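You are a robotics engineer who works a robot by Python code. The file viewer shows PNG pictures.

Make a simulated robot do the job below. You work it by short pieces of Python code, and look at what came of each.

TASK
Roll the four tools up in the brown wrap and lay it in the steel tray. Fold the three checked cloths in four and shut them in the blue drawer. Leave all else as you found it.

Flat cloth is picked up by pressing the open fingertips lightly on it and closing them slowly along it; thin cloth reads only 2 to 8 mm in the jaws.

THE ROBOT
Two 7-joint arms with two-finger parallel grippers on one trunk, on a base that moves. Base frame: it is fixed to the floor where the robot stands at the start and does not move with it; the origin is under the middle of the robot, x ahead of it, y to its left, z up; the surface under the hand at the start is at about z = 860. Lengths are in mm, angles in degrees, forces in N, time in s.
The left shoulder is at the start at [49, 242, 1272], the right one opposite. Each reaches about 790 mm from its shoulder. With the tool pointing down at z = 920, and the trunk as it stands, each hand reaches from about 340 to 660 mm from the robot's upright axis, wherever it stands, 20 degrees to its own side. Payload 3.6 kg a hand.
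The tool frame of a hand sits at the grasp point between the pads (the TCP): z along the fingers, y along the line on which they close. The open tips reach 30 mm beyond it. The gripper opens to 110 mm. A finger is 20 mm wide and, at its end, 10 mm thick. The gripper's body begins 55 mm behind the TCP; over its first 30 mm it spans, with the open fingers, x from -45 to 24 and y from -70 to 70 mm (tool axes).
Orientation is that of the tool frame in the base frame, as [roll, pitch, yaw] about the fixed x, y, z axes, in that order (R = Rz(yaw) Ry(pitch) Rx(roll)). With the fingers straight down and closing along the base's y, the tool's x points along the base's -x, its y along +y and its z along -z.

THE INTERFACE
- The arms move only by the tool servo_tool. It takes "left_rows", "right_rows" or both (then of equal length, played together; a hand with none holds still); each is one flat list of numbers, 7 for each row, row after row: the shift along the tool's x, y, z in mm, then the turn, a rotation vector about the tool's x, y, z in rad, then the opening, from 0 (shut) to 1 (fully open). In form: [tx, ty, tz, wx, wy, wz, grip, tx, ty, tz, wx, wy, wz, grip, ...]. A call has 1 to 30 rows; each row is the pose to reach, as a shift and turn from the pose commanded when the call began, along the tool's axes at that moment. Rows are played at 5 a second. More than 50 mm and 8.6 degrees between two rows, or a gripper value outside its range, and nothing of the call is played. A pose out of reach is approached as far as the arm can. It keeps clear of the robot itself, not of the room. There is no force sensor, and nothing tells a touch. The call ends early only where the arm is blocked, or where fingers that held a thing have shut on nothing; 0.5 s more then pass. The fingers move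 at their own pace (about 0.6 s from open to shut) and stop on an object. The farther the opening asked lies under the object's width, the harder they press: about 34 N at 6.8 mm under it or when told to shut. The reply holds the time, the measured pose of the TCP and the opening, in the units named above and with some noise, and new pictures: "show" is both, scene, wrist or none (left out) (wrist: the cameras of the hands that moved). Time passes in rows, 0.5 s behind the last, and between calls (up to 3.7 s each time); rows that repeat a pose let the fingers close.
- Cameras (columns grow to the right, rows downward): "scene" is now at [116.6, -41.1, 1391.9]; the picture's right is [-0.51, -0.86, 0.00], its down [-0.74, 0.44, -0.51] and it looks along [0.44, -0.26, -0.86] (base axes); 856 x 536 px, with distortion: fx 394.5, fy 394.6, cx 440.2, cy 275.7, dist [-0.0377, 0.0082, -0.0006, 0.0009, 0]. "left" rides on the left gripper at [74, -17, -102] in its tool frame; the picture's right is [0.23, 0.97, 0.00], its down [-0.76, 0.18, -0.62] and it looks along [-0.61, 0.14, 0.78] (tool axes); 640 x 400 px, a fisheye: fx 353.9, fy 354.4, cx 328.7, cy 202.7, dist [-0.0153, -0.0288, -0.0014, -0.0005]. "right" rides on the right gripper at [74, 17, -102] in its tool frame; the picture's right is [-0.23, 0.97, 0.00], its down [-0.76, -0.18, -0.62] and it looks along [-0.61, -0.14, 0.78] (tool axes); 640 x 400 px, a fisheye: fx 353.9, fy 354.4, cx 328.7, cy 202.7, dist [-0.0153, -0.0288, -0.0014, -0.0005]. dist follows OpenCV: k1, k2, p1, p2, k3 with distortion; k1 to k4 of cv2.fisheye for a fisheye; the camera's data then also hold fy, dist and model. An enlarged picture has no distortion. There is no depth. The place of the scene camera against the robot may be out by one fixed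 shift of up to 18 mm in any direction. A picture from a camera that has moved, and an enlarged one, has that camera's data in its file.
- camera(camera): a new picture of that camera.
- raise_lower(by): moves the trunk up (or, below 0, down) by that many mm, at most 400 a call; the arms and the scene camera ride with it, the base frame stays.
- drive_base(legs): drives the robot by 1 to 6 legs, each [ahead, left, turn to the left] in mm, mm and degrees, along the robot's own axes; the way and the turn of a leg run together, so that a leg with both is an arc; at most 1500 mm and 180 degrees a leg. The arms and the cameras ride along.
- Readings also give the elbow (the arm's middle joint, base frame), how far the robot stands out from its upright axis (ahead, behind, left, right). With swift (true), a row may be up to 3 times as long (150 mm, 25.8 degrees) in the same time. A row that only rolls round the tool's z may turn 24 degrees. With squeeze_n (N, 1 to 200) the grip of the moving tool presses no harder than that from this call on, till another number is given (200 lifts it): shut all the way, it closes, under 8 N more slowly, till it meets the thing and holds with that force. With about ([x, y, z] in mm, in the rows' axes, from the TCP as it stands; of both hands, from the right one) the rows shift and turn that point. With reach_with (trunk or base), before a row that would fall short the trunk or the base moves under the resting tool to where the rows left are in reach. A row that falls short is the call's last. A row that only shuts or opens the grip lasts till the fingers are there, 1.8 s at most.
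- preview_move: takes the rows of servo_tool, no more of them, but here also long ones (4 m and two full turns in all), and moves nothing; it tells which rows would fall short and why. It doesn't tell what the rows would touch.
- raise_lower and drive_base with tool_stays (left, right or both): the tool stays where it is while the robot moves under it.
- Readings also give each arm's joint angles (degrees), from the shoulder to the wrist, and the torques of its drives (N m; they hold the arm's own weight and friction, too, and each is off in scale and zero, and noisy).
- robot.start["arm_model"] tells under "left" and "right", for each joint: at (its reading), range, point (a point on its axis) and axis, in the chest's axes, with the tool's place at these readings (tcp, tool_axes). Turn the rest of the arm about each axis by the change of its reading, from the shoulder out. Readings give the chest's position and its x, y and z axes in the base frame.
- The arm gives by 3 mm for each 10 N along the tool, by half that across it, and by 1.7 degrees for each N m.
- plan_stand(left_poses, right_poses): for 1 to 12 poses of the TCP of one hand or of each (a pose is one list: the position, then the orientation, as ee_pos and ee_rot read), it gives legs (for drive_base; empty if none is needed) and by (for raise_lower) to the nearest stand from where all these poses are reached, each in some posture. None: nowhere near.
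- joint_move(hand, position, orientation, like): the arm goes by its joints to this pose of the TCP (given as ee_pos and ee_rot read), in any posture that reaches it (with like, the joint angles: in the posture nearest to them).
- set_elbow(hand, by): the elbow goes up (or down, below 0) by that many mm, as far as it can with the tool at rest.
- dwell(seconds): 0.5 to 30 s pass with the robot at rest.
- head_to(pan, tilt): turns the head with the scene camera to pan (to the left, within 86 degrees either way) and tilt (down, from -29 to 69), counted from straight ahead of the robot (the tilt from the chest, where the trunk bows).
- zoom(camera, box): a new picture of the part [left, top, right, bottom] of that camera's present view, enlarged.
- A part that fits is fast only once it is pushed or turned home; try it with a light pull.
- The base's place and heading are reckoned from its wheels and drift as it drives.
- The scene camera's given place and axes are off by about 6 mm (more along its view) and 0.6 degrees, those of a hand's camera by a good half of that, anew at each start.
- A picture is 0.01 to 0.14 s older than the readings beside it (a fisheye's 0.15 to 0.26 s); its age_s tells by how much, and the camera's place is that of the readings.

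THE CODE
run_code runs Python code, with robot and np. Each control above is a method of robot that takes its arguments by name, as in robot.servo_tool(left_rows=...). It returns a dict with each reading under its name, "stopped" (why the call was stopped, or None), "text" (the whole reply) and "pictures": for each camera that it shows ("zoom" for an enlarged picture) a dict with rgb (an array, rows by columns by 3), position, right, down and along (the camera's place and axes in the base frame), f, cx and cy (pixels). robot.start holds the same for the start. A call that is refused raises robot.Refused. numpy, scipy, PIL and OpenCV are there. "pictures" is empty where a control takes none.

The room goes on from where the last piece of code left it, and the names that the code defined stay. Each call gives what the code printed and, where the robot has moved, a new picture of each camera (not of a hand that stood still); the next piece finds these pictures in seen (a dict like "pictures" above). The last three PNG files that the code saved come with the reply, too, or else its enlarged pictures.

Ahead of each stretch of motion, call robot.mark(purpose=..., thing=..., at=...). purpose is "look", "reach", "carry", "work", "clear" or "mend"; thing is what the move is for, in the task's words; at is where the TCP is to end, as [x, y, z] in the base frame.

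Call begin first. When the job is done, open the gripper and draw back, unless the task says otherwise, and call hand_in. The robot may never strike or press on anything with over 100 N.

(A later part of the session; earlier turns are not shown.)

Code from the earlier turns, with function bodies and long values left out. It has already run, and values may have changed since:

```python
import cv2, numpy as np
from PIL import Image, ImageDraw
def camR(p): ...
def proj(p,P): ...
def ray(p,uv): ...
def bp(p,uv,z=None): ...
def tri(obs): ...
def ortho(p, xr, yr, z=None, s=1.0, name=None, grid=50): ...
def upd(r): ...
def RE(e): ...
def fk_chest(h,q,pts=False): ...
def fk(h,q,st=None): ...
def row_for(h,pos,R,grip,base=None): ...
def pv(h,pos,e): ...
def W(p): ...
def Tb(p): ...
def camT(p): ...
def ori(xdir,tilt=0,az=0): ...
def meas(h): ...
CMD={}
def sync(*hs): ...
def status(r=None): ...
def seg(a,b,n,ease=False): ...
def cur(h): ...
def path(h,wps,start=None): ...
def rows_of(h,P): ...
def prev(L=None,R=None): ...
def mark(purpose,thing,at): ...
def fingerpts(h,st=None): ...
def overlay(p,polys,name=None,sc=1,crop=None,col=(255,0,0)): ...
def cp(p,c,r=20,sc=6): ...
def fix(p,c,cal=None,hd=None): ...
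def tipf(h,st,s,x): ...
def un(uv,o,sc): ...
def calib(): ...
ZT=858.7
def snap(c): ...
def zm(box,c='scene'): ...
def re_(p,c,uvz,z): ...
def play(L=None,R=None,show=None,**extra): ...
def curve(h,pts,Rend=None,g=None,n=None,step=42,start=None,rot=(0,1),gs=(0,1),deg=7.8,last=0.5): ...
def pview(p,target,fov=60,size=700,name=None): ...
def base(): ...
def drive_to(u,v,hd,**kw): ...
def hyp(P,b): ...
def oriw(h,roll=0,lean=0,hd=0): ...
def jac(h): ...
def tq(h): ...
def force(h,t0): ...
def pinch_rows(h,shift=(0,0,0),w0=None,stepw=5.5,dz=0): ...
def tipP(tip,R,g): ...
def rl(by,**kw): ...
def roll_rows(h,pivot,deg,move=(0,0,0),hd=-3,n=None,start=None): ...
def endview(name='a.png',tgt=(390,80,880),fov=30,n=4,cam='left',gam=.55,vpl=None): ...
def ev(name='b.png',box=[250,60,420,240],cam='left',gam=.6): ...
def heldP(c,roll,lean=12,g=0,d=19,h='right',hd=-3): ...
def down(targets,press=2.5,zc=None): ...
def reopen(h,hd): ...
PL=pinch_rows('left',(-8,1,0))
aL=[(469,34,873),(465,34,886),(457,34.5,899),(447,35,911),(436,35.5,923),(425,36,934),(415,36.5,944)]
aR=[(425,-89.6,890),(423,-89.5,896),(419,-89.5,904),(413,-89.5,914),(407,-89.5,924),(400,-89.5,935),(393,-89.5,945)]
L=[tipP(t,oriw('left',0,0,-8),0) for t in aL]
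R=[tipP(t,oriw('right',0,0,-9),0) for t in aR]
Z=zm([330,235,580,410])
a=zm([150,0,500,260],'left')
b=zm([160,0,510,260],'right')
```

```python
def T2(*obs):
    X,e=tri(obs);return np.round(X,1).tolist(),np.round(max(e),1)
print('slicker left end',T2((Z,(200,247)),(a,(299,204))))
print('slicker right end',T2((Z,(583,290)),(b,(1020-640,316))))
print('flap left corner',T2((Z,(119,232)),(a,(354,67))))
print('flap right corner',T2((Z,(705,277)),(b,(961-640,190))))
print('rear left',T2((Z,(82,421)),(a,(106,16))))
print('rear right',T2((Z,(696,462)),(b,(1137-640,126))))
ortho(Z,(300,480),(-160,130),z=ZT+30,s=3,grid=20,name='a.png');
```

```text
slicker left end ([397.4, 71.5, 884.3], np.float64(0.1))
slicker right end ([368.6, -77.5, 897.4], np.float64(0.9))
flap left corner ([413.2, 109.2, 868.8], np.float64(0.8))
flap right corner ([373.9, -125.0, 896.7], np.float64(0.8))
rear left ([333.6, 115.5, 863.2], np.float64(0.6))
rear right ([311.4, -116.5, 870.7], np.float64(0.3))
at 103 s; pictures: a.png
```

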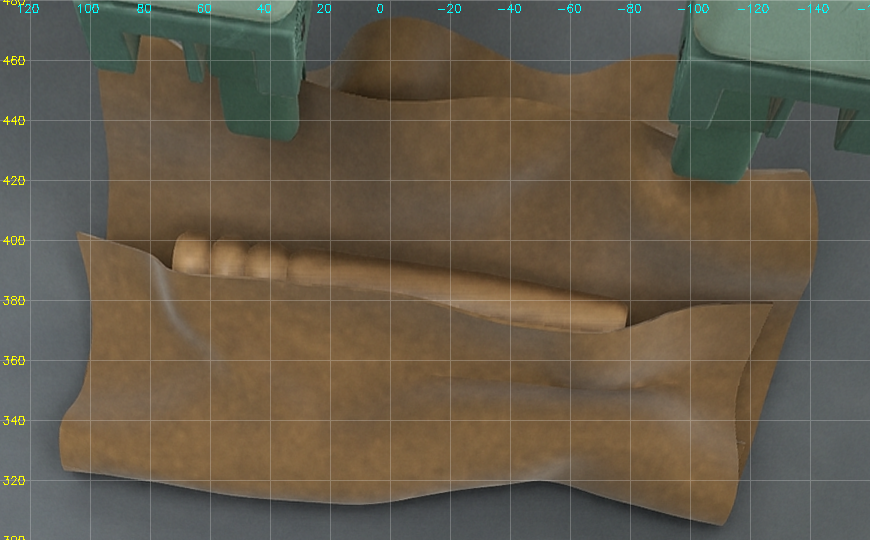

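```python
mark('mend','the brown wrap: lay the far edge down and draw the inner flap snug',[446,-90,897])
aL=[(418,36.5,932),(425,36.5,917),(436,36,902),(449,35,888),(461,34,876),(469,33,868)]
aR=[(395,-89.5,932),(401,-89.5,917),(412,-89.5,902),(425,-90,888),(438,-90.5,876),(447,-91,868)]
L=[tipP(t,oriw('left',r,r*.3,-8),0) for t,r in zip(aL,np.linspace(4,24,6))];R=[tipP(t,oriw('right',0,0,-9),0) for t in aR]
if prev(L,R): play(L,R)
status()
Z=zm([330,235,580,410]);ortho(Z,(300,520),(-160,130),z=ZT+20,s=3,grid=20,name='a.png')
a=zm([100,0,450,260],'left');b=zm([240,0,590,260],'right')
Image.fromarray(np.hstack([a['rgb'],b['rgb']])).save('b.png')
```

```text
preview(6 rows): every row is in reach
left tcp [481.   35.1 896.5] d [-0.5  0.   1.3] x [0.09, 0.99, -0.12] z [-0.42, -0.07, -0.91] grip 2.5 
   q [79.9, 12.3, -77.4, 69.8, 136.9, -125.9, 5.9] tq [12.68, 1.47, 5.22, 1.75, -0.25, -0.17, 0.19] elb [ 374.7  271.9 1075.1]
right tcp [447.9 -90.5 898.5] d [0.9 0.5 0.5] x [-0.16, -0.99, 0.0] z [-0.0, -0.0, -1.0] grip 1.5 
   q [66.8, 22.7, -65.8, 104.4, 113.3, -135.0, 40.3] tq [14.29, 0.71, 6.58, 1.99, 0.14, -0.1, 0.01] elb [ 331.6 -346.9 1021.8]
base [-1.7 -8.1] -0.3 chest [  57.2   -6.  1174.1] bow 9.2 t 104.9 out [610.0, 300.0, 350.0, 410.0] stopped None
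at 105 s; pictures: scene, right, left, a.png, b.png
```

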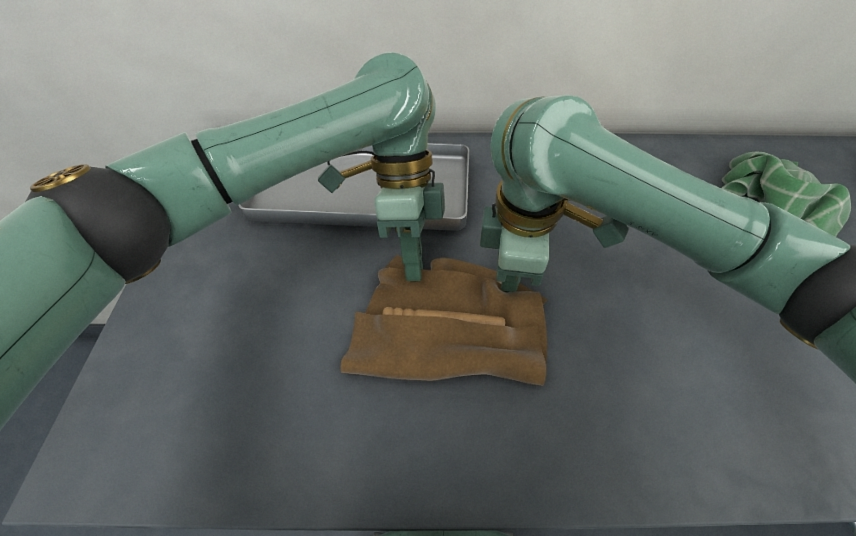

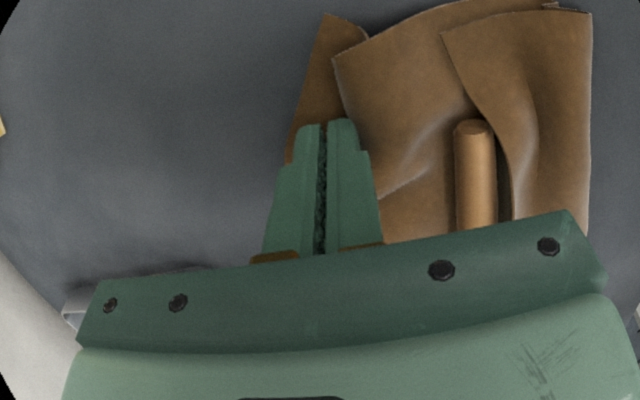

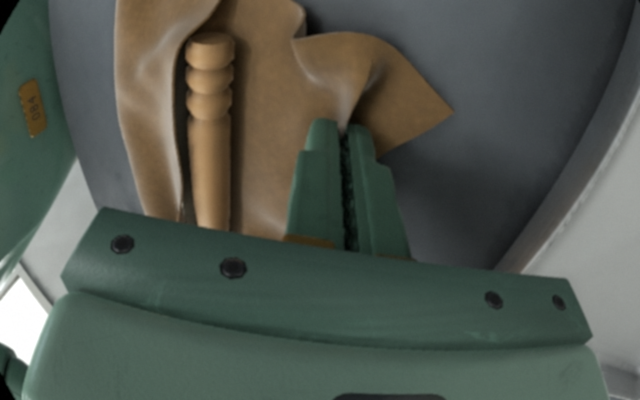

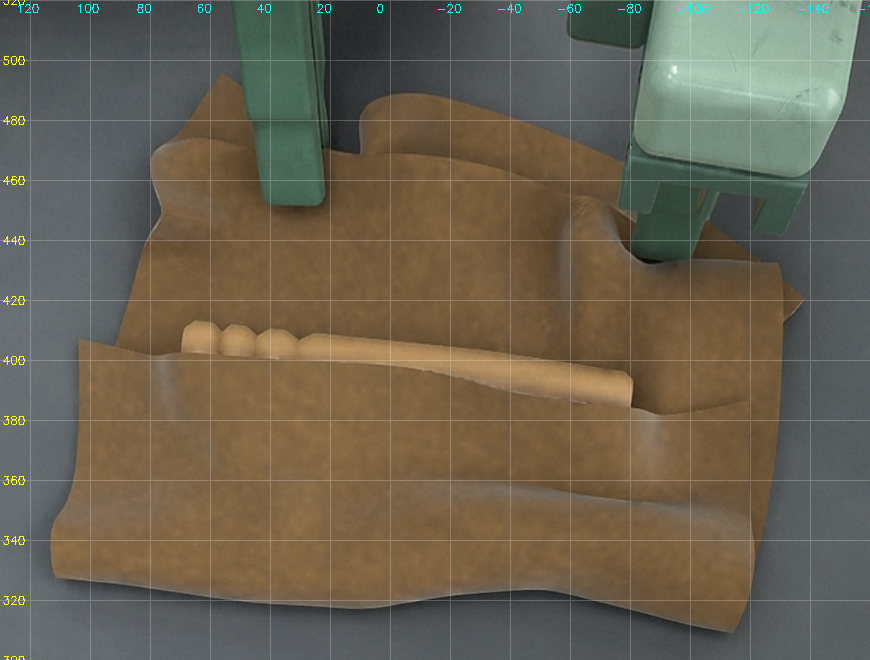

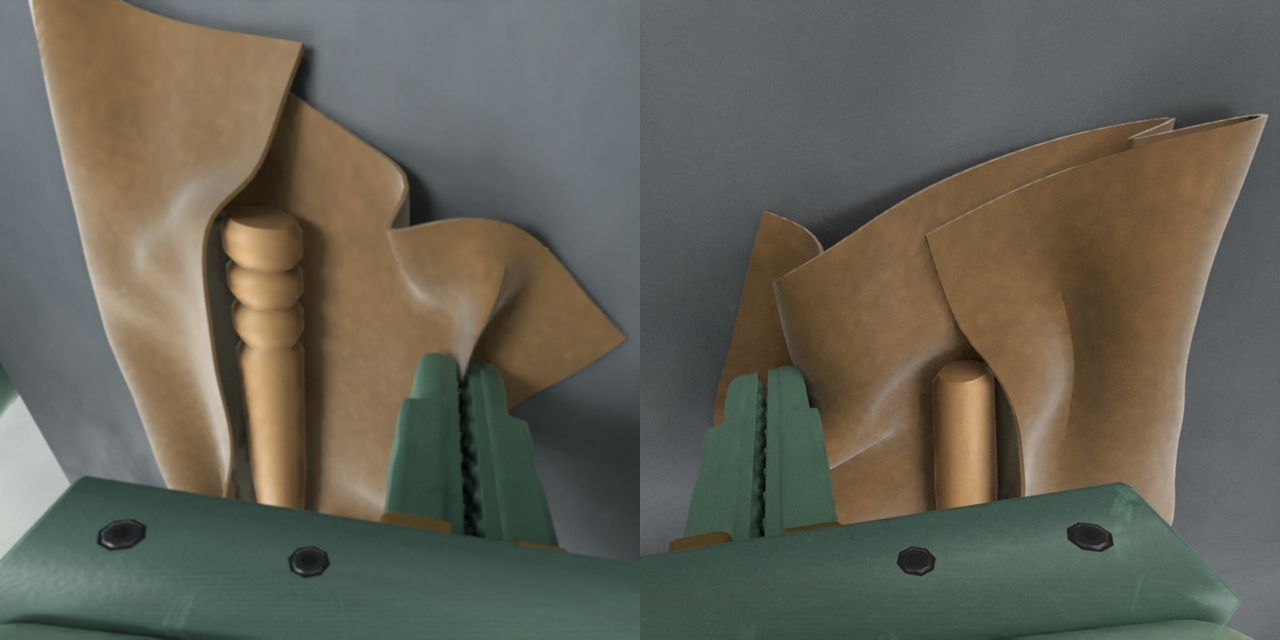

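```python
def o2px(uv,xr,yr,s): return np.array([xr[1]-uv[1]/s,yr[1]-uv[0]/s])
se=[proj(Z,[*o2px(p,(300,520),(-160,130),3),ZT+20])[0] for p in((80,340),(160,355),(250,357),(330,360),(400,366),(470,381),(520,394),(600,403),(660,414),(745,401))]
se=np.array(se)
def curve3(pa,ca,pb,cb):
    out=[]
    for uv in ca:
        best=None
        for z in np.arange(860,930,.25):
            X=bp(pa,uv,z);q=proj(pb,X)[0];cb_=np.array(cb,float);A,B=cb_[:-1],cb_[1:]
            t=np.clip(((q-A)*(B-A)).sum(1)/((B-A)**2).sum(1),0,1);d=np.linalg.norm(A+(B-A)*t[:,None]-q,axis=1).min()
            if best is None or d<best[0]: best=(d,X)
        out.append(np.r_[best[1],best[0]])
    return np.array(out)
print(curve3(a,[(302,44),(262,170),(214,218),(208,300),(218,390),(229,450),(228,490)],Z,se))
print(curve3(b,[(927-640,235),(962-640,325),(1000-640,372),(1020-640,430),(1024-640,490)],Z,se))
print('slicker',T2((Z,proj(Z,[406,69,ZT+20])[0]),(a,(262,218))),T2((Z,proj(Z,[388,-80,ZT+20])[0]),(b,(962-640,372))))
```

```text
[[415.6 110.4 862.5   8. ]
 [406.5  83.8 872.2   0.1]
 [398.4  72.7 884.5   0. ]
 [394.8  50.7 890.    0. ]
 [392.3  19.4 892.8   0.2]
 [389.2  -9.  892.5   0.2]
 [383.3 -33.  893.5   0.3]]
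[[ 390.1 -121.5  870.2    2.5]
 [ 385.2  -94.7  873.5    0.1]
 [ 379.9  -82.4  885.     0.1]
 [ 378.5  -66.2  893.     0.3]
 [ 379.3  -44.1  895.8    0.1]]
slicker ([407.3, 71.0, 875.4], np.float64(1.6)) ([388.3, -80.8, 876.9], np.float64(0.8))
at 105 s; pictures: none, as the robot has not moved
```

```python
import matplotlib
from scipy.ndimage import gaussian_filter, uniform_filter, median_filter
```

```text
Traceback (most recent call last):
  File "code61", line 2, in <module>
    import matplotlib
ModuleNotFoundError: No module named 'matplotlib'
at 105 s; pictures: none, as the robot has not moved
```

```python
from scipy.ndimage import gaussian_filter, uniform_filter, median_filter
def hmap(views,xr,yr,zs,s=2,win=4.,hp=2.5,name=None,gridz=True):
    S_=[]
    for z in zs:
        I=[];V=[]
        for p in views:
            im=ortho(p,xr,yr,z=z,s=s,grid=0).astype(np.float32);g=np.log(im.mean(2)+8);V.append(im.sum(2)>0)
            g=gaussian_filter(g,.5*s)-gaussian_filter(g,hp*s);g=g/np.sqrt(gaussian_filter(g*g,win*s*.7)+2e-6);I.append(g)
        c=0;n=0
        for i in range(len(I)):
            for j in range(i):
                m=V[i]&V[j];c=c+gaussian_filter(I[i]*I[j]*m,win*s);n=n+1
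        S_.append(c/n)
    S_=gaussian_filter(np.array(S_),(1,0,0));H=np.array(zs)[S_.argmax(0)];C=S_.max(0)
    if name:
        im=cv2.applyColorMap((255*(H-zs[0])/(zs[-1]-zs[0])).astype(np.uint8),cv2.COLORMAP_TURBO)[...,::-1].copy();im[C<.3]//=4
        im=cv2.resize(im,None,fx=3/s,fy=3/s,interpolation=cv2.INTER_NEAREST)
        for x in range(int(xr[0]//20*20+20),int(xr[1]),20):
            cv2.putText(im,str(x),(0,int((xr[1]-x)*3)+4),0,.4,(255,255,255),1)
        for y in range(int(yr[0]//20*20+20),int(yr[1]),20):
            cv2.putText(im,str(y),(int((yr[1]-y)*3)-12,10),0,.4,(255,255,255),1)
        Image.fromarray(im).save(name)
    return H,C
Zs=zm([430,290,560,395]);b=zm([420,0,620,230],'right')
xr,yr=(305,425),(-135,-10)
H,C=hmap([Zs,b],xr,yr,np.arange(858,912,1.),name='a.png')
for v in(-30,-45,-60,-75,-100):
    j=int((yr[1]-v)*2);print(v,[(u,int(H[int((xr[1]-u)*2),j])) for u in range(315,412,6) if C[int((xr[1]-u)*2),j]>.35])
Image.fromarray(b['rgb']).save('b.png')
```

```text
-30 [(321, 878), (363, 863), (369, 863), (399, 859), (405, 858)]
-45 [(363, 859), (369, 858), (381, 886), (387, 887), (393, 883), (399, 858), (405, 877)]
-60 [(351, 871), (357, 871), (369, 905), (375, 904), (381, 904), (387, 885), (393, 881), (399, 879)]
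-75 [(381, 885), (387, 885), (393, 879), (399, 878)]
-100 [(351, 881), (375, 870), (387, 870)]
at 105 s; pictures: a.png, b.png
```

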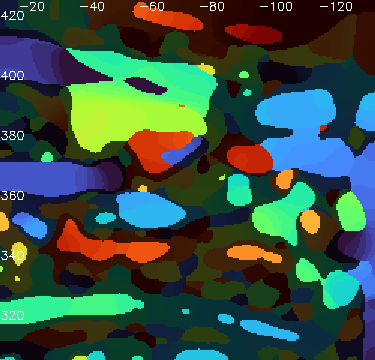

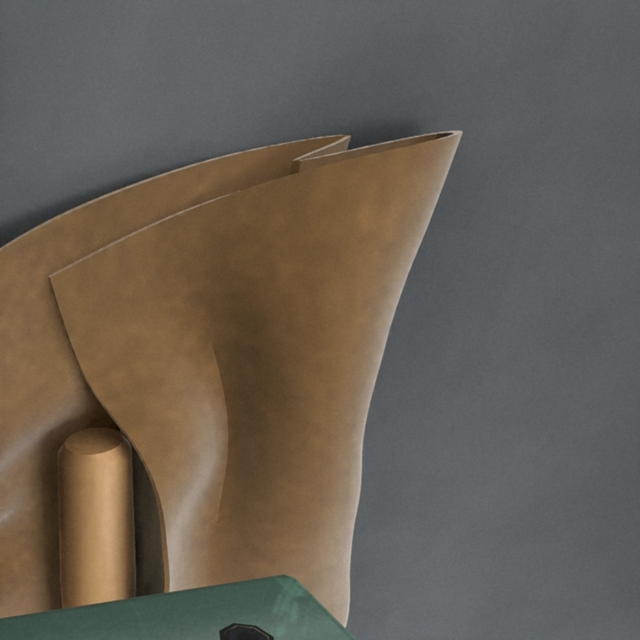

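```python
mark('mend','the brown wrap: draw the inner flap snug',[373,-38,930])
p,R0,g=cur('right')
R=[(p,R0,14/110),(p+[0,0,2],R0,22/110),(p+[0,0,16],R0,26/110)]
e=tipP((373,-33,903),oriw('right',0,4,-8),38/110)
R+=curve('right',[p+[-5,0,45],e[0]+[0,0,10],e[0]],e[1],g=38,start=R[-1])
if prev(R=R): play(R=R)
status()
b=zm([190,30,460,260],'right');Image.fromarray(b['rgb']).save('b.png')
Z=zm([330,235,580,410]);ortho(Z,(300,520),(-160,130),z=ZT+20,s=3,grid=20,name='a.png');
ortho(b,(330,430),(-100,10),z=893,s=6,grid=10,name='c.png');
```

```text
preview(7 rows): every row is in reach
left tcp [480.9  35.3 896.5] d [-0.6  0.3  1.3] x [0.09, 0.99, -0.12] z [-0.42, -0.07, -0.91] grip 2.5 
   q [79.8, 12.3, -77.4, 69.7, 136.8, -125.9, 5.8] tq [13.14, 1.26, 4.88, 1.87, -0.24, -0.09, 0.17] elb [ 374.7  271.9 1075.1]
right tcp [372.5 -35.2 933.6] d [-0.2 -0.1  0.7] x [-0.14, -0.99, -0.07] z [0.01, 0.07, -1.0] grip 38.5 
   q [71.7, 18.7, -71.9, 118.0, 118.0, -132.7, 57.9] tq [13.29, -0.52, 7.08, 0.85, 0.05, -0.01, 0.02] elb [ 347.7 -323.7 1039. ]
base [-1.7 -8.1] -0.3 chest [  57.    -6.1 1174.4] bow 9.2 t 107.1 out [610.0, 300.0, 350.0, 380.0] stopped None
at 107 s; pictures: scene, right, b.png, a.png, c.png
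```

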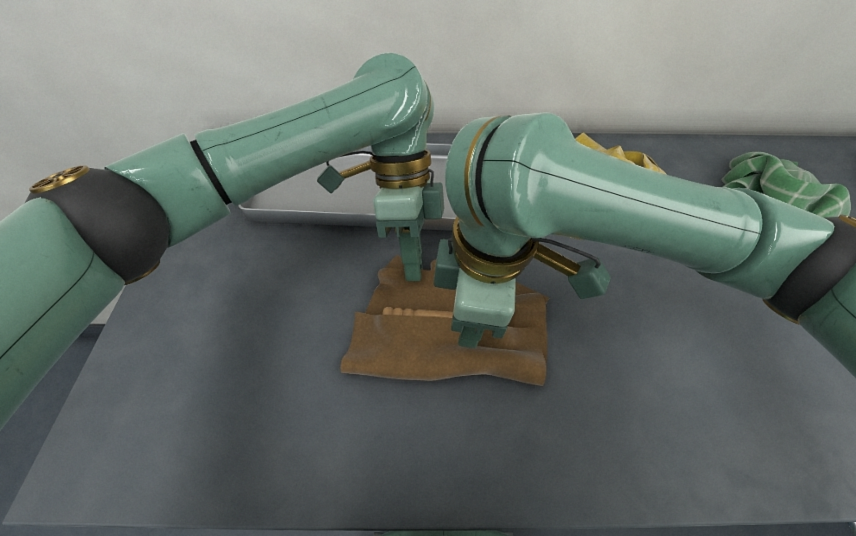

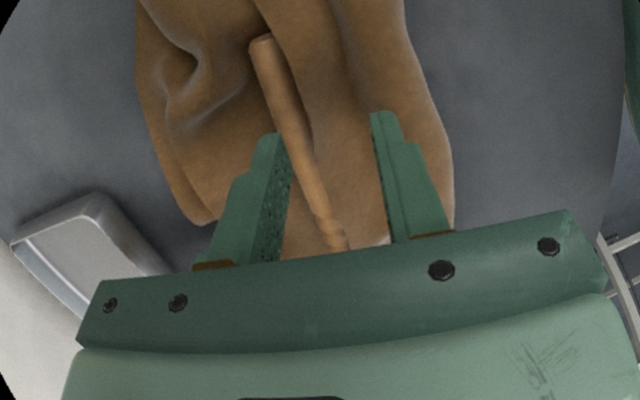

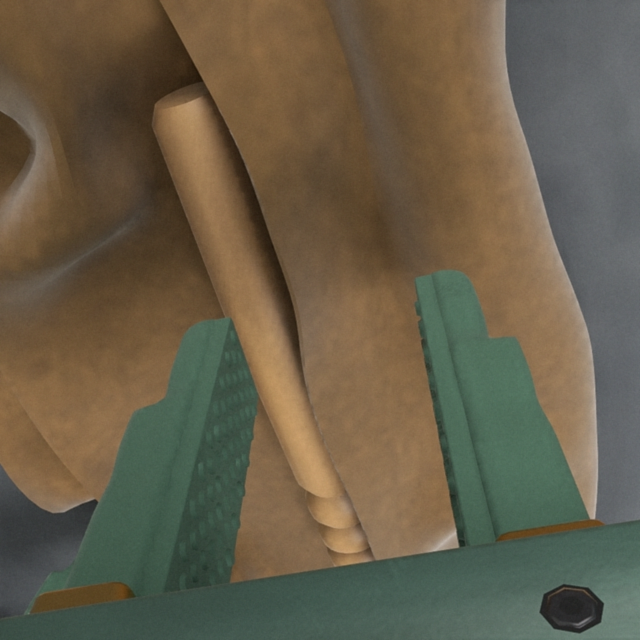

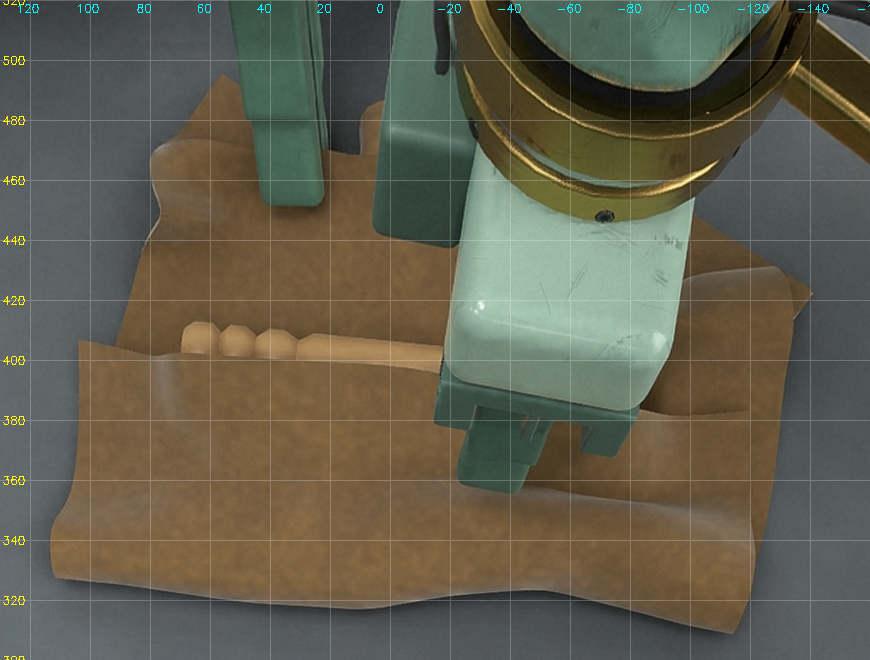

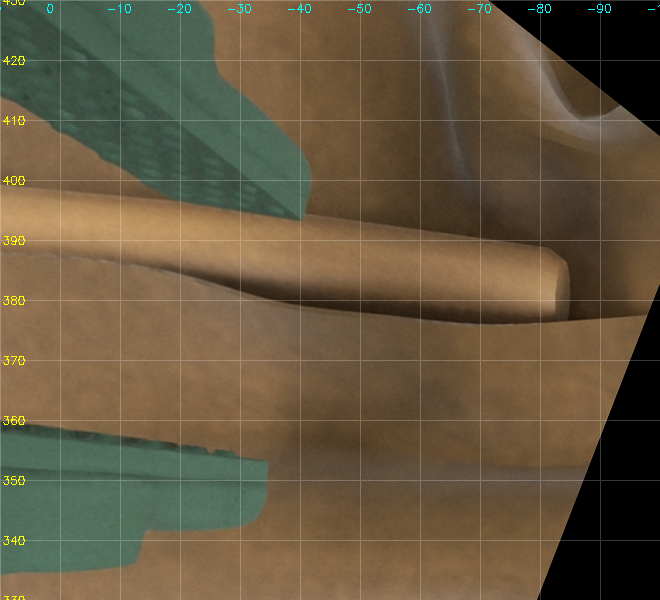

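```python
Rr=oriw('right',0,4,-8)
R=[tipP((374,-41,896),Rr,32/110),tipP((374,-41,891),Rr,31/110),tipP((374,-41,887.5),Rr,31/110)]
play(R=R);print(meas('right')[0]-CMD['right'][0])
play(R=pinch_rows('right',(10,-1.4,0)));status()
b=zm([190,30,460,260],'right');Image.fromarray(b['rgb']).save('b.png')
```

```text
[ 0.6 -0.   0.5]
left tcp [480.9  35.3 896.5] d [-0.6  0.3  1.3] x [0.09, 0.99, -0.12] z [-0.42, -0.07, -0.91] grip 2.5 
   q [79.8, 12.3, -77.4, 69.7, 136.9, -125.9, 5.8] tq [13.55, 0.68, 4.62, 1.66, -0.19, -0.11, 0.18] elb [ 374.7  271.9 1075.1]
right tcp [384.  -44.3 917.6] d [0.3 0.1 0.2] x [-0.14, -0.99, -0.07] z [0.01, 0.07, -1.0] grip 2.0 
   q [68.6, 20.2, -70.5, 116.2, 114.7, -132.0, 52.7] tq [12.81, 0.12, 6.26, 1.4, 0.02, 0.01, 0.01] elb [ 338.6 -331.7 1026.1]
base [-1.7 -8.1] -0.3 chest [  57.    -6.  1174.4] bow 9.2 t 110.2 out [610.0, 300.0, 350.0, 390.0] stopped None
at 110 s; pictures: scene, right, b.png
```

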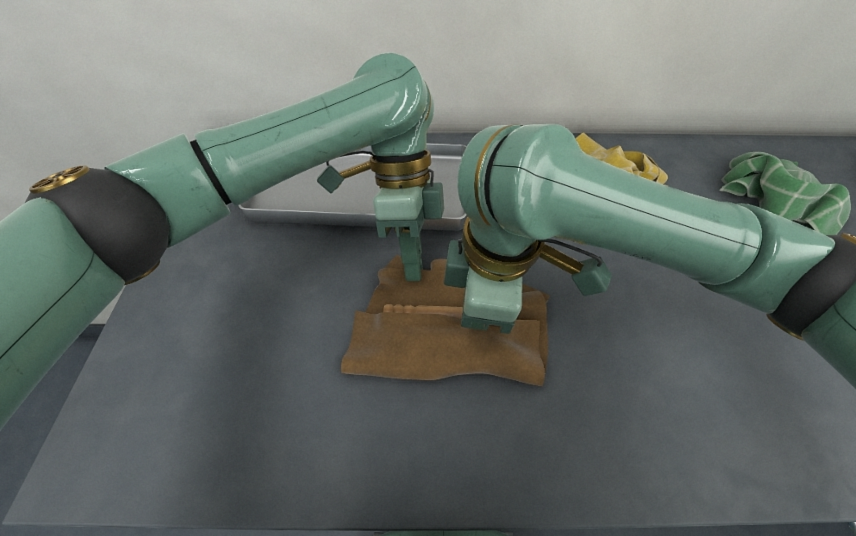

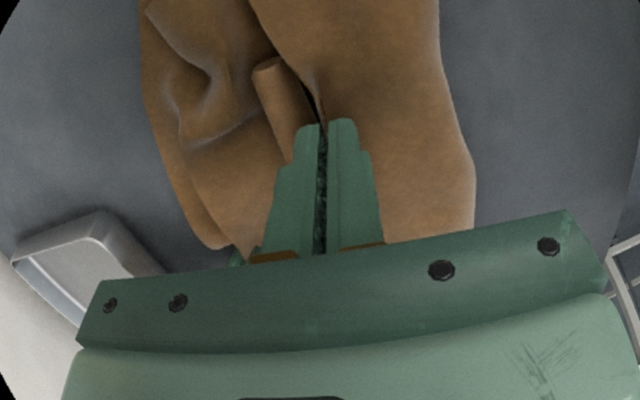

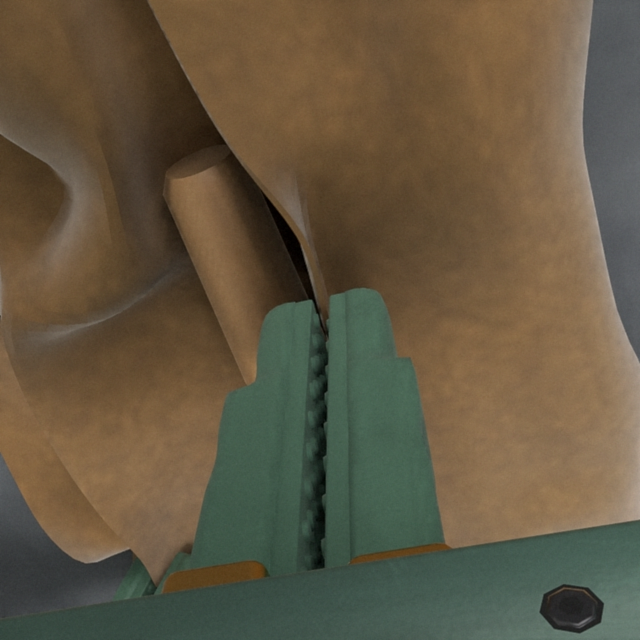

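```python
mark('work','the brown wrap: draw the inner flap snug over the tools',[425,-50,915])
R=[tipP(t,oriw('right',r,l,-8),0) for t,r,l in(((388,-42,894),3,5),((397,-42.5,897),7,6.5),((406,-43,895),11,8),((414,-44,889),15,9),((419,-44.5,882),18,10))]
if prev(R=R): play(R=R)
status()
b=zm([190,0,520,260],'right');a=zm([60,0,410,260],'left');Image.fromarray(np.hstack([a['rgb'],b['rgb']])).save('b.png')
Z=zm([330,235,580,410]);ortho(Z,(300,520),(-160,130),z=ZT+15,s=3,grid=20,name='a.png');
```

```text
preview(5 rows): every row is in reach
left tcp [480.9  35.3 896.6] d [-0.6  0.3  1.4] x [0.09, 0.99, -0.12] z [-0.42, -0.07, -0.91] grip 2.5 
   q [79.7, 12.3, -77.4, 69.6, 136.7, -125.8, 5.7] tq [13.13, 0.25, 4.87, 1.6, -0.23, -0.07, 0.14] elb [ 374.6  271.1 1074.9]
right tcp [427.8 -51.5 912.1] d [ 0.5 -0.5  2. ] x [-0.19, -0.97, -0.17] z [-0.28, 0.22, -0.94] grip 2.5 
   q [64.8, 19.1, -59.7, 96.6, 126.2, -130.1, 35.2] tq [13.48, -0.73, 5.1, 1.65, 0.06, 0.19, 0.06] elb [ 330.9 -328.9 1012.7]
base [-1.7 -8.1] -0.3 chest [  56.7   -5.9 1175.2] bow 9.1 t 111.7 out [610.0, 300.0, 350.0, 390.0] stopped None
at 112 s; pictures: scene, right, b.png, a.png
```

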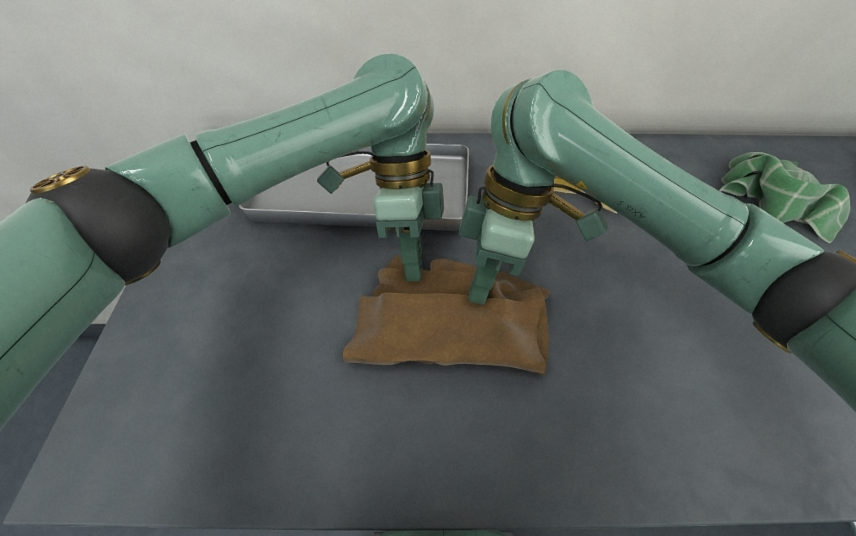

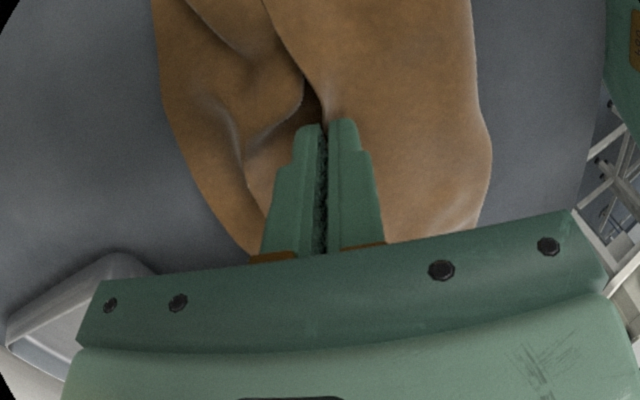

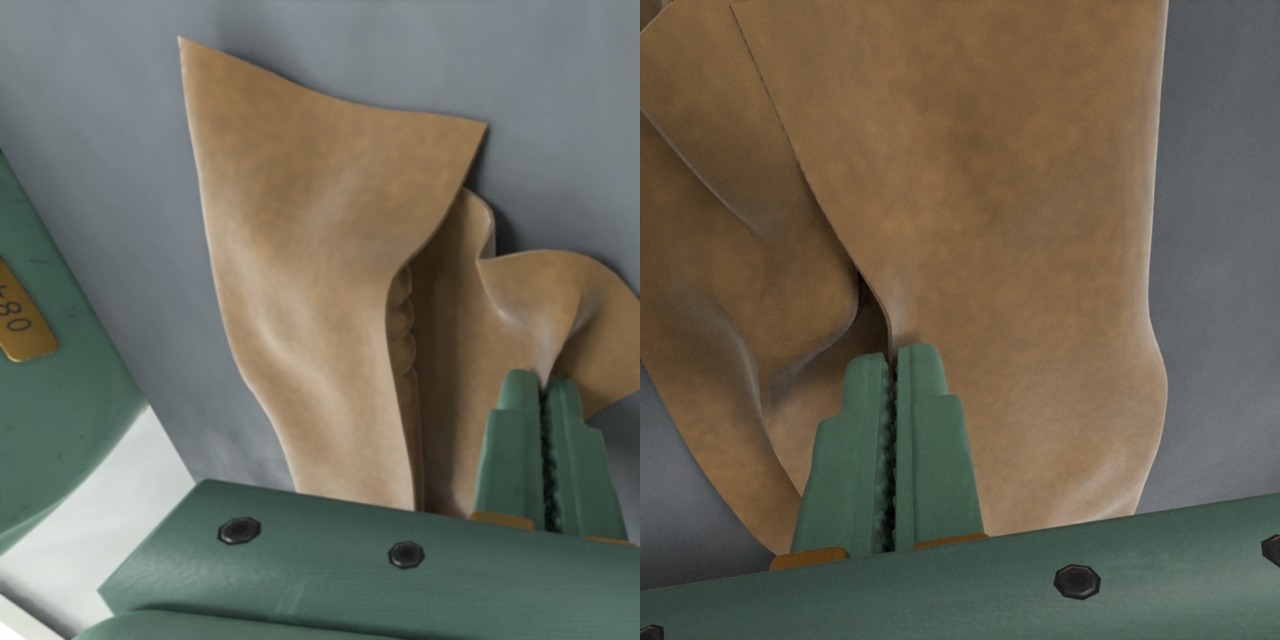

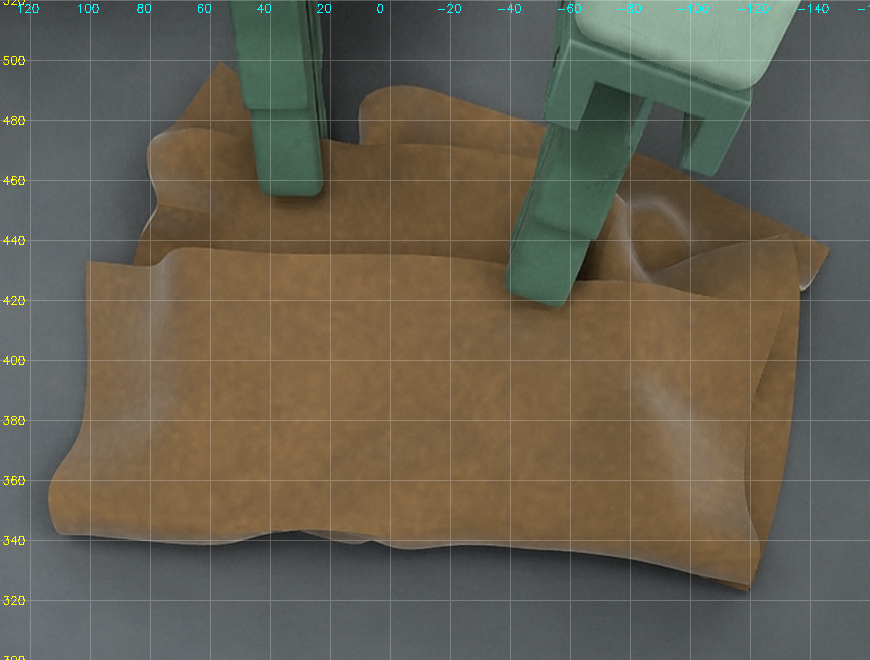

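```python
Rr=oriw('right',14,10,-6)
R=[tipP(t,Rr,0) for t in((421,-44.5,891),(431,-45,892),(439,-45,885),(441,-45,875),(439,-45,868))]
play(R=R);print(meas('right')[0]-CMD['right'][0])
a=zm([60,0,410,260],'left');b=zm([190,0,520,260],'right');Image.fromarray(np.hstack([a['rgb'],b['rgb']])).save('b.png')
Z=zm([330,235,580,410]);ortho(Z,(300,520),(-160,130),z=ZT+15,s=3,grid=20,name='a.png');
```

```text
[0.6 0.4 1.3]
at 113 s; pictures: scene, right, b.png, a.png
```

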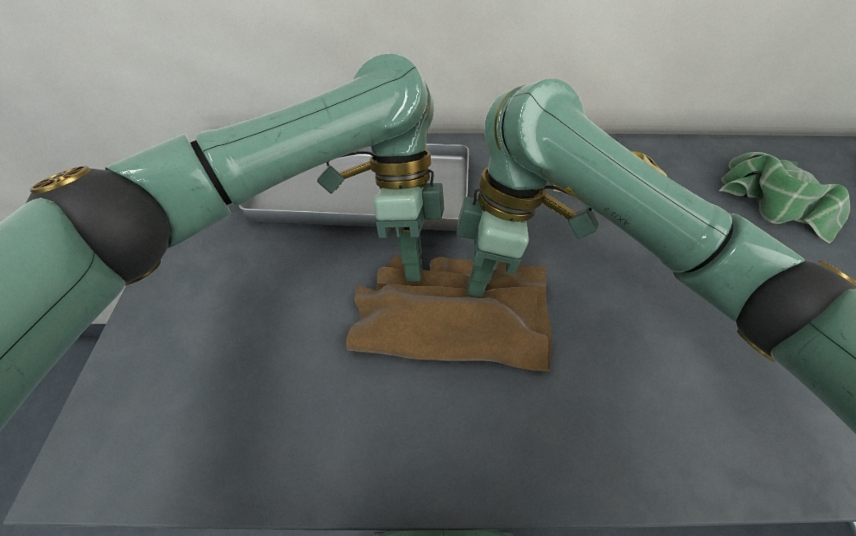

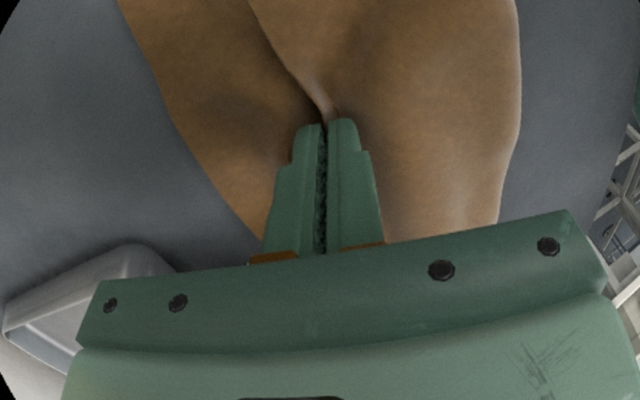

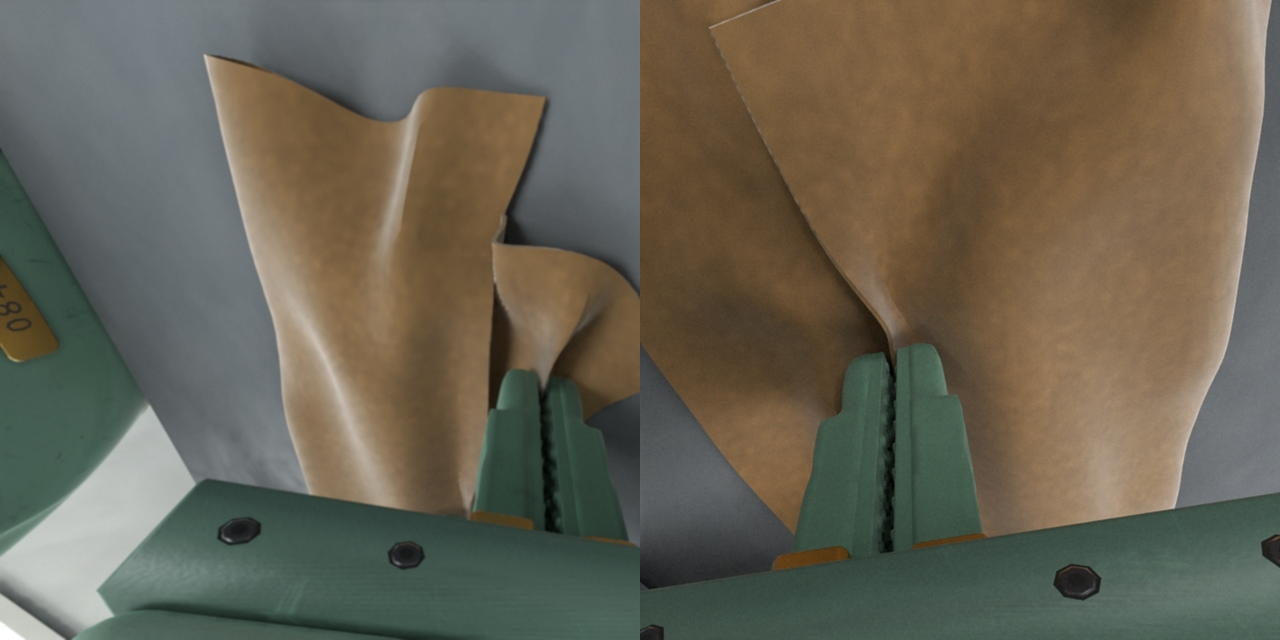

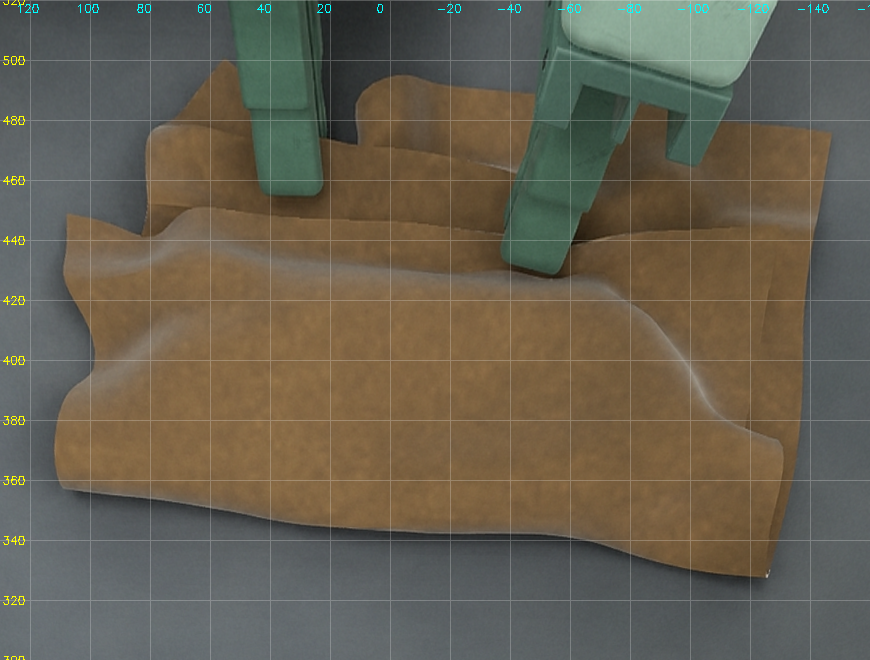

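```python
Rr=oriw('right',8,10,-6)
mark('work','the brown wrap: pack the tools tight',[402,-48,900])
R=[tipP(t,oriw('right',r,10,-6),0) for t,r in(((435,-45,870),12),((427,-44.5,869.5),10),((419,-44,869),8),((411,-43.5,869),7),((403,-43,869),6))]
play(R=R);status()
a=zm([60,0,410,260],'left');b=zm([190,0,520,260],'right');Image.fromarray(np.hstack([a['rgb'],b['rgb']])).save('b.png')
Z=zm([330,235,580,410]);ortho(Z,(290,520),(-160,130),z=ZT+15,s=3,grid=20,name='a.png');
```

```text
left tcp [480.8  35.3 896.5] d [-0.7  0.3  1.3] x [0.09, 0.99, -0.12] z [-0.42, -0.07, -0.91] grip 2.5 
   q [79.7, 12.3, -77.4, 69.6, 136.7, -125.9, 5.7] tq [13.13, 0.68, 4.83, 1.53, -0.2, -0.07, 0.17] elb [ 374.6  271.1 1074.9]
right tcp [405.8 -48.8 899. ] d [ 0.3 -0.2  0.6] x [-0.13, -0.98, -0.18] z [-0.08, 0.19, -0.98] grip 2.0 
   q [59.8, 20.8, -60.7, 109.7, 111.9, -128.9, 37.7] tq [12.89, -1.04, 5.4, 2.03, 0.44, 0.09, 0.03] elb [ 314.5 -337.2  992.9]
base [-1.7 -8.1] -0.3 chest [  56.7   -6.  1175.3] bow 9.1 t 114.8 out [610.0, 300.0, 350.0, 400.0] stopped None
at 115 s; pictures: scene, right, b.png, a.png
```

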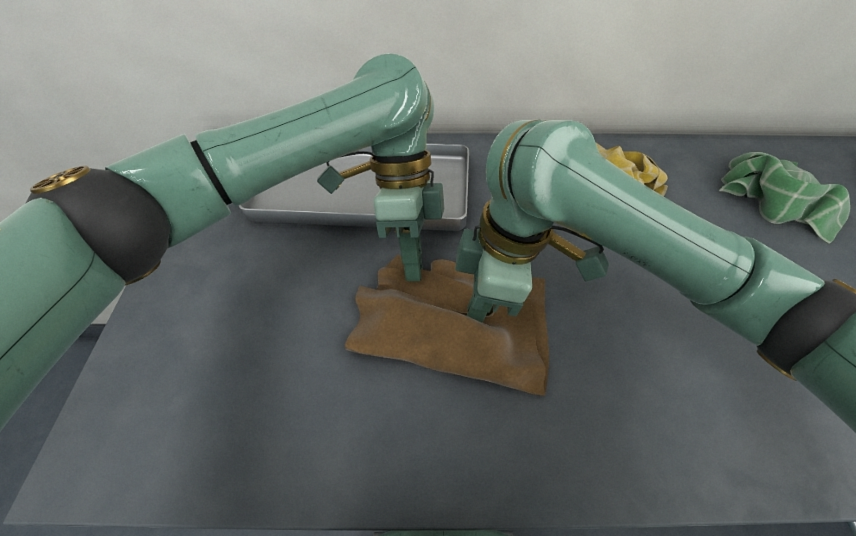

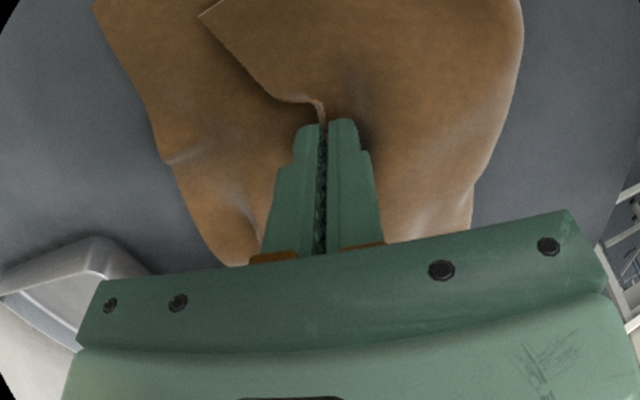

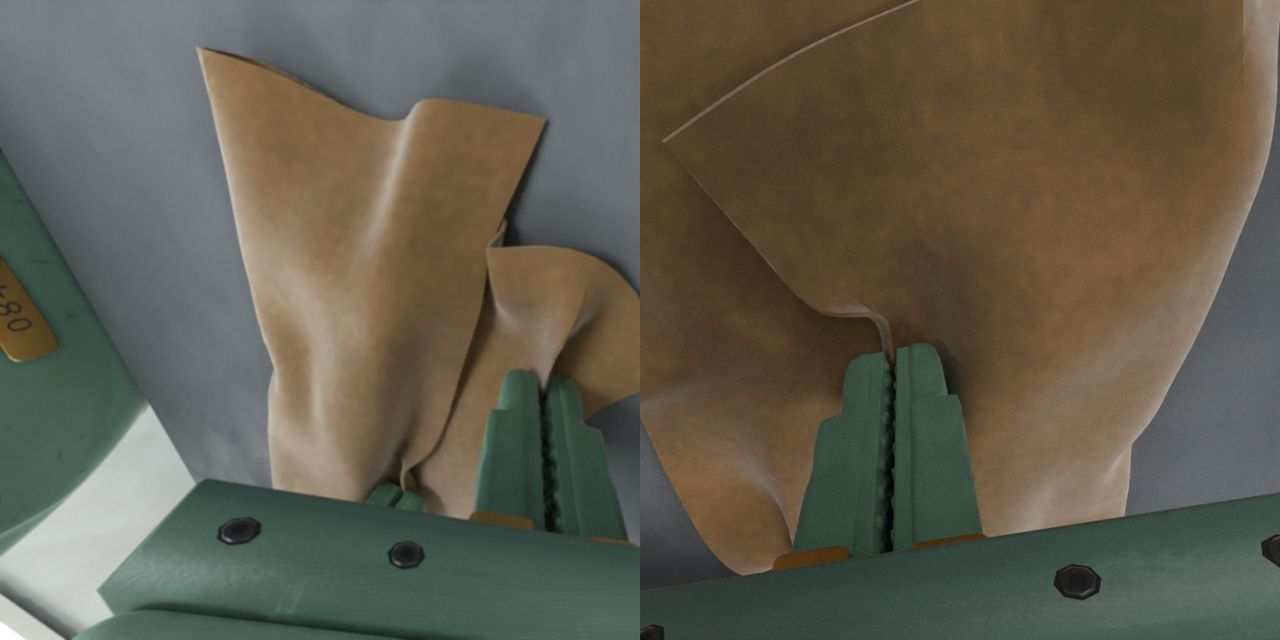

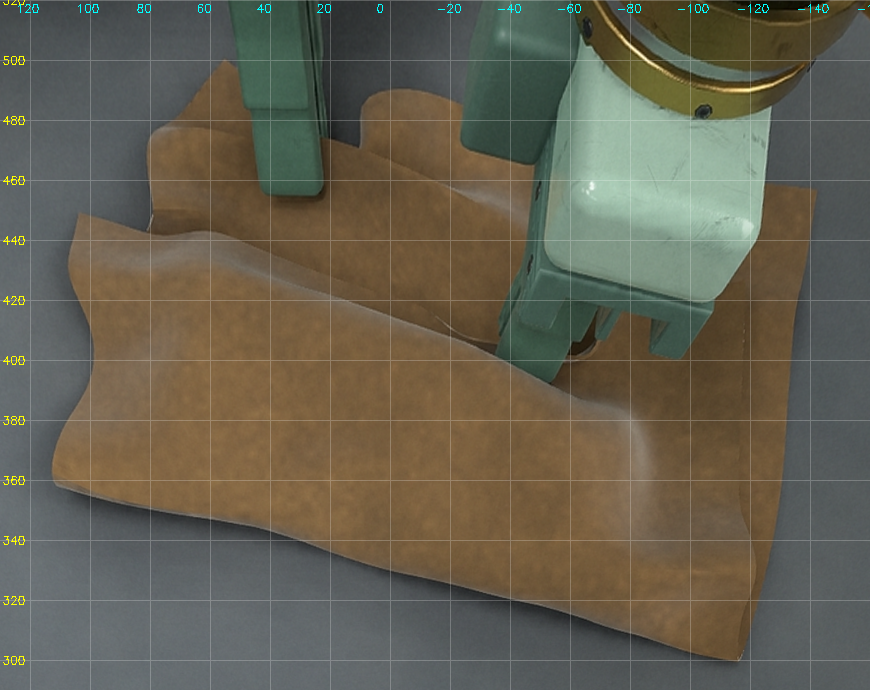

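```python
mark('mend','the brown wrap: pack the tools tight from the middle',[432,-8,900])
pl,Rl,_=cur('left');tl=pl+Rl.apply([0,0,30])
R=[tipP(t,oriw('right',r,l,hd),g/110) for t,r,l,hd,g in(((407,-43,870),6,10,-6,14),((409,-43,872),6,10,-6,16),((413,-43,885),5,11,-7,16),((420,-35,897),3,13,-10,14),((428,-18,898),1,15,-13,0),((433,-2,892),0,16,-15,0),((434,-1,880),0,16,-15,0),((433,-1,869.5),0,16,-15,0))]
L=[tipP(tl+np.array([3,0,5])*t,oriw('left',24-4*t,7.2+26*t,-8-7*t),0) for t in np.linspace(0,1,7)[1:]]
if prev(L,R): play(L,R)
status()
Z=zm([330,235,580,410]);ortho(Z,(290,520),(-160,130),z=ZT+15,s=3,grid=20,name='a.png');
a=zm([100,0,450,260],'left');b=zm([190,0,520,260],'right');Image.fromarray(np.hstack([a['rgb'],b['rgb']])).save('b.png')
```

```text
preview(8 rows): every row is in reach
left tcp [483.9  46.7 896.6] d [-0.6  0.1  0. ] x [0.04, 0.86, -0.51] z [-0.42, -0.45, -0.79] grip 2.5 
   q [67.8, 20.8, -60.9, 75.2, 133.9, -115.5, -11.5] tq [14.25, 1.62, 5.52, 3.02, 0.05, 0.19, 0.26] elb [ 343.8  319.9 1026.8]
right tcp [430.8  -8.2 898.6] d [-0.   0.8  0.3] x [-0.25, -0.93, -0.27] z [0.07, 0.26, -0.96] grip 0.0 
   q [56.1, 14.5, -57.7, 107.6, 96.3, -124.2, 39.9] tq [13.59, -0.96, 5.75, 2.62, 0.13, 0.09, 0.01] elb [ 309.6 -303.9  972.8]
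base [-1.7 -8.1] -0.3 chest [  57.1   -5.8 1174.7] bow 9.2 t 117.4 out [620.0, 300.0, 400.0, 360.0] stopped None
at 117 s; pictures: scene, right, left, a.png, b.png
```

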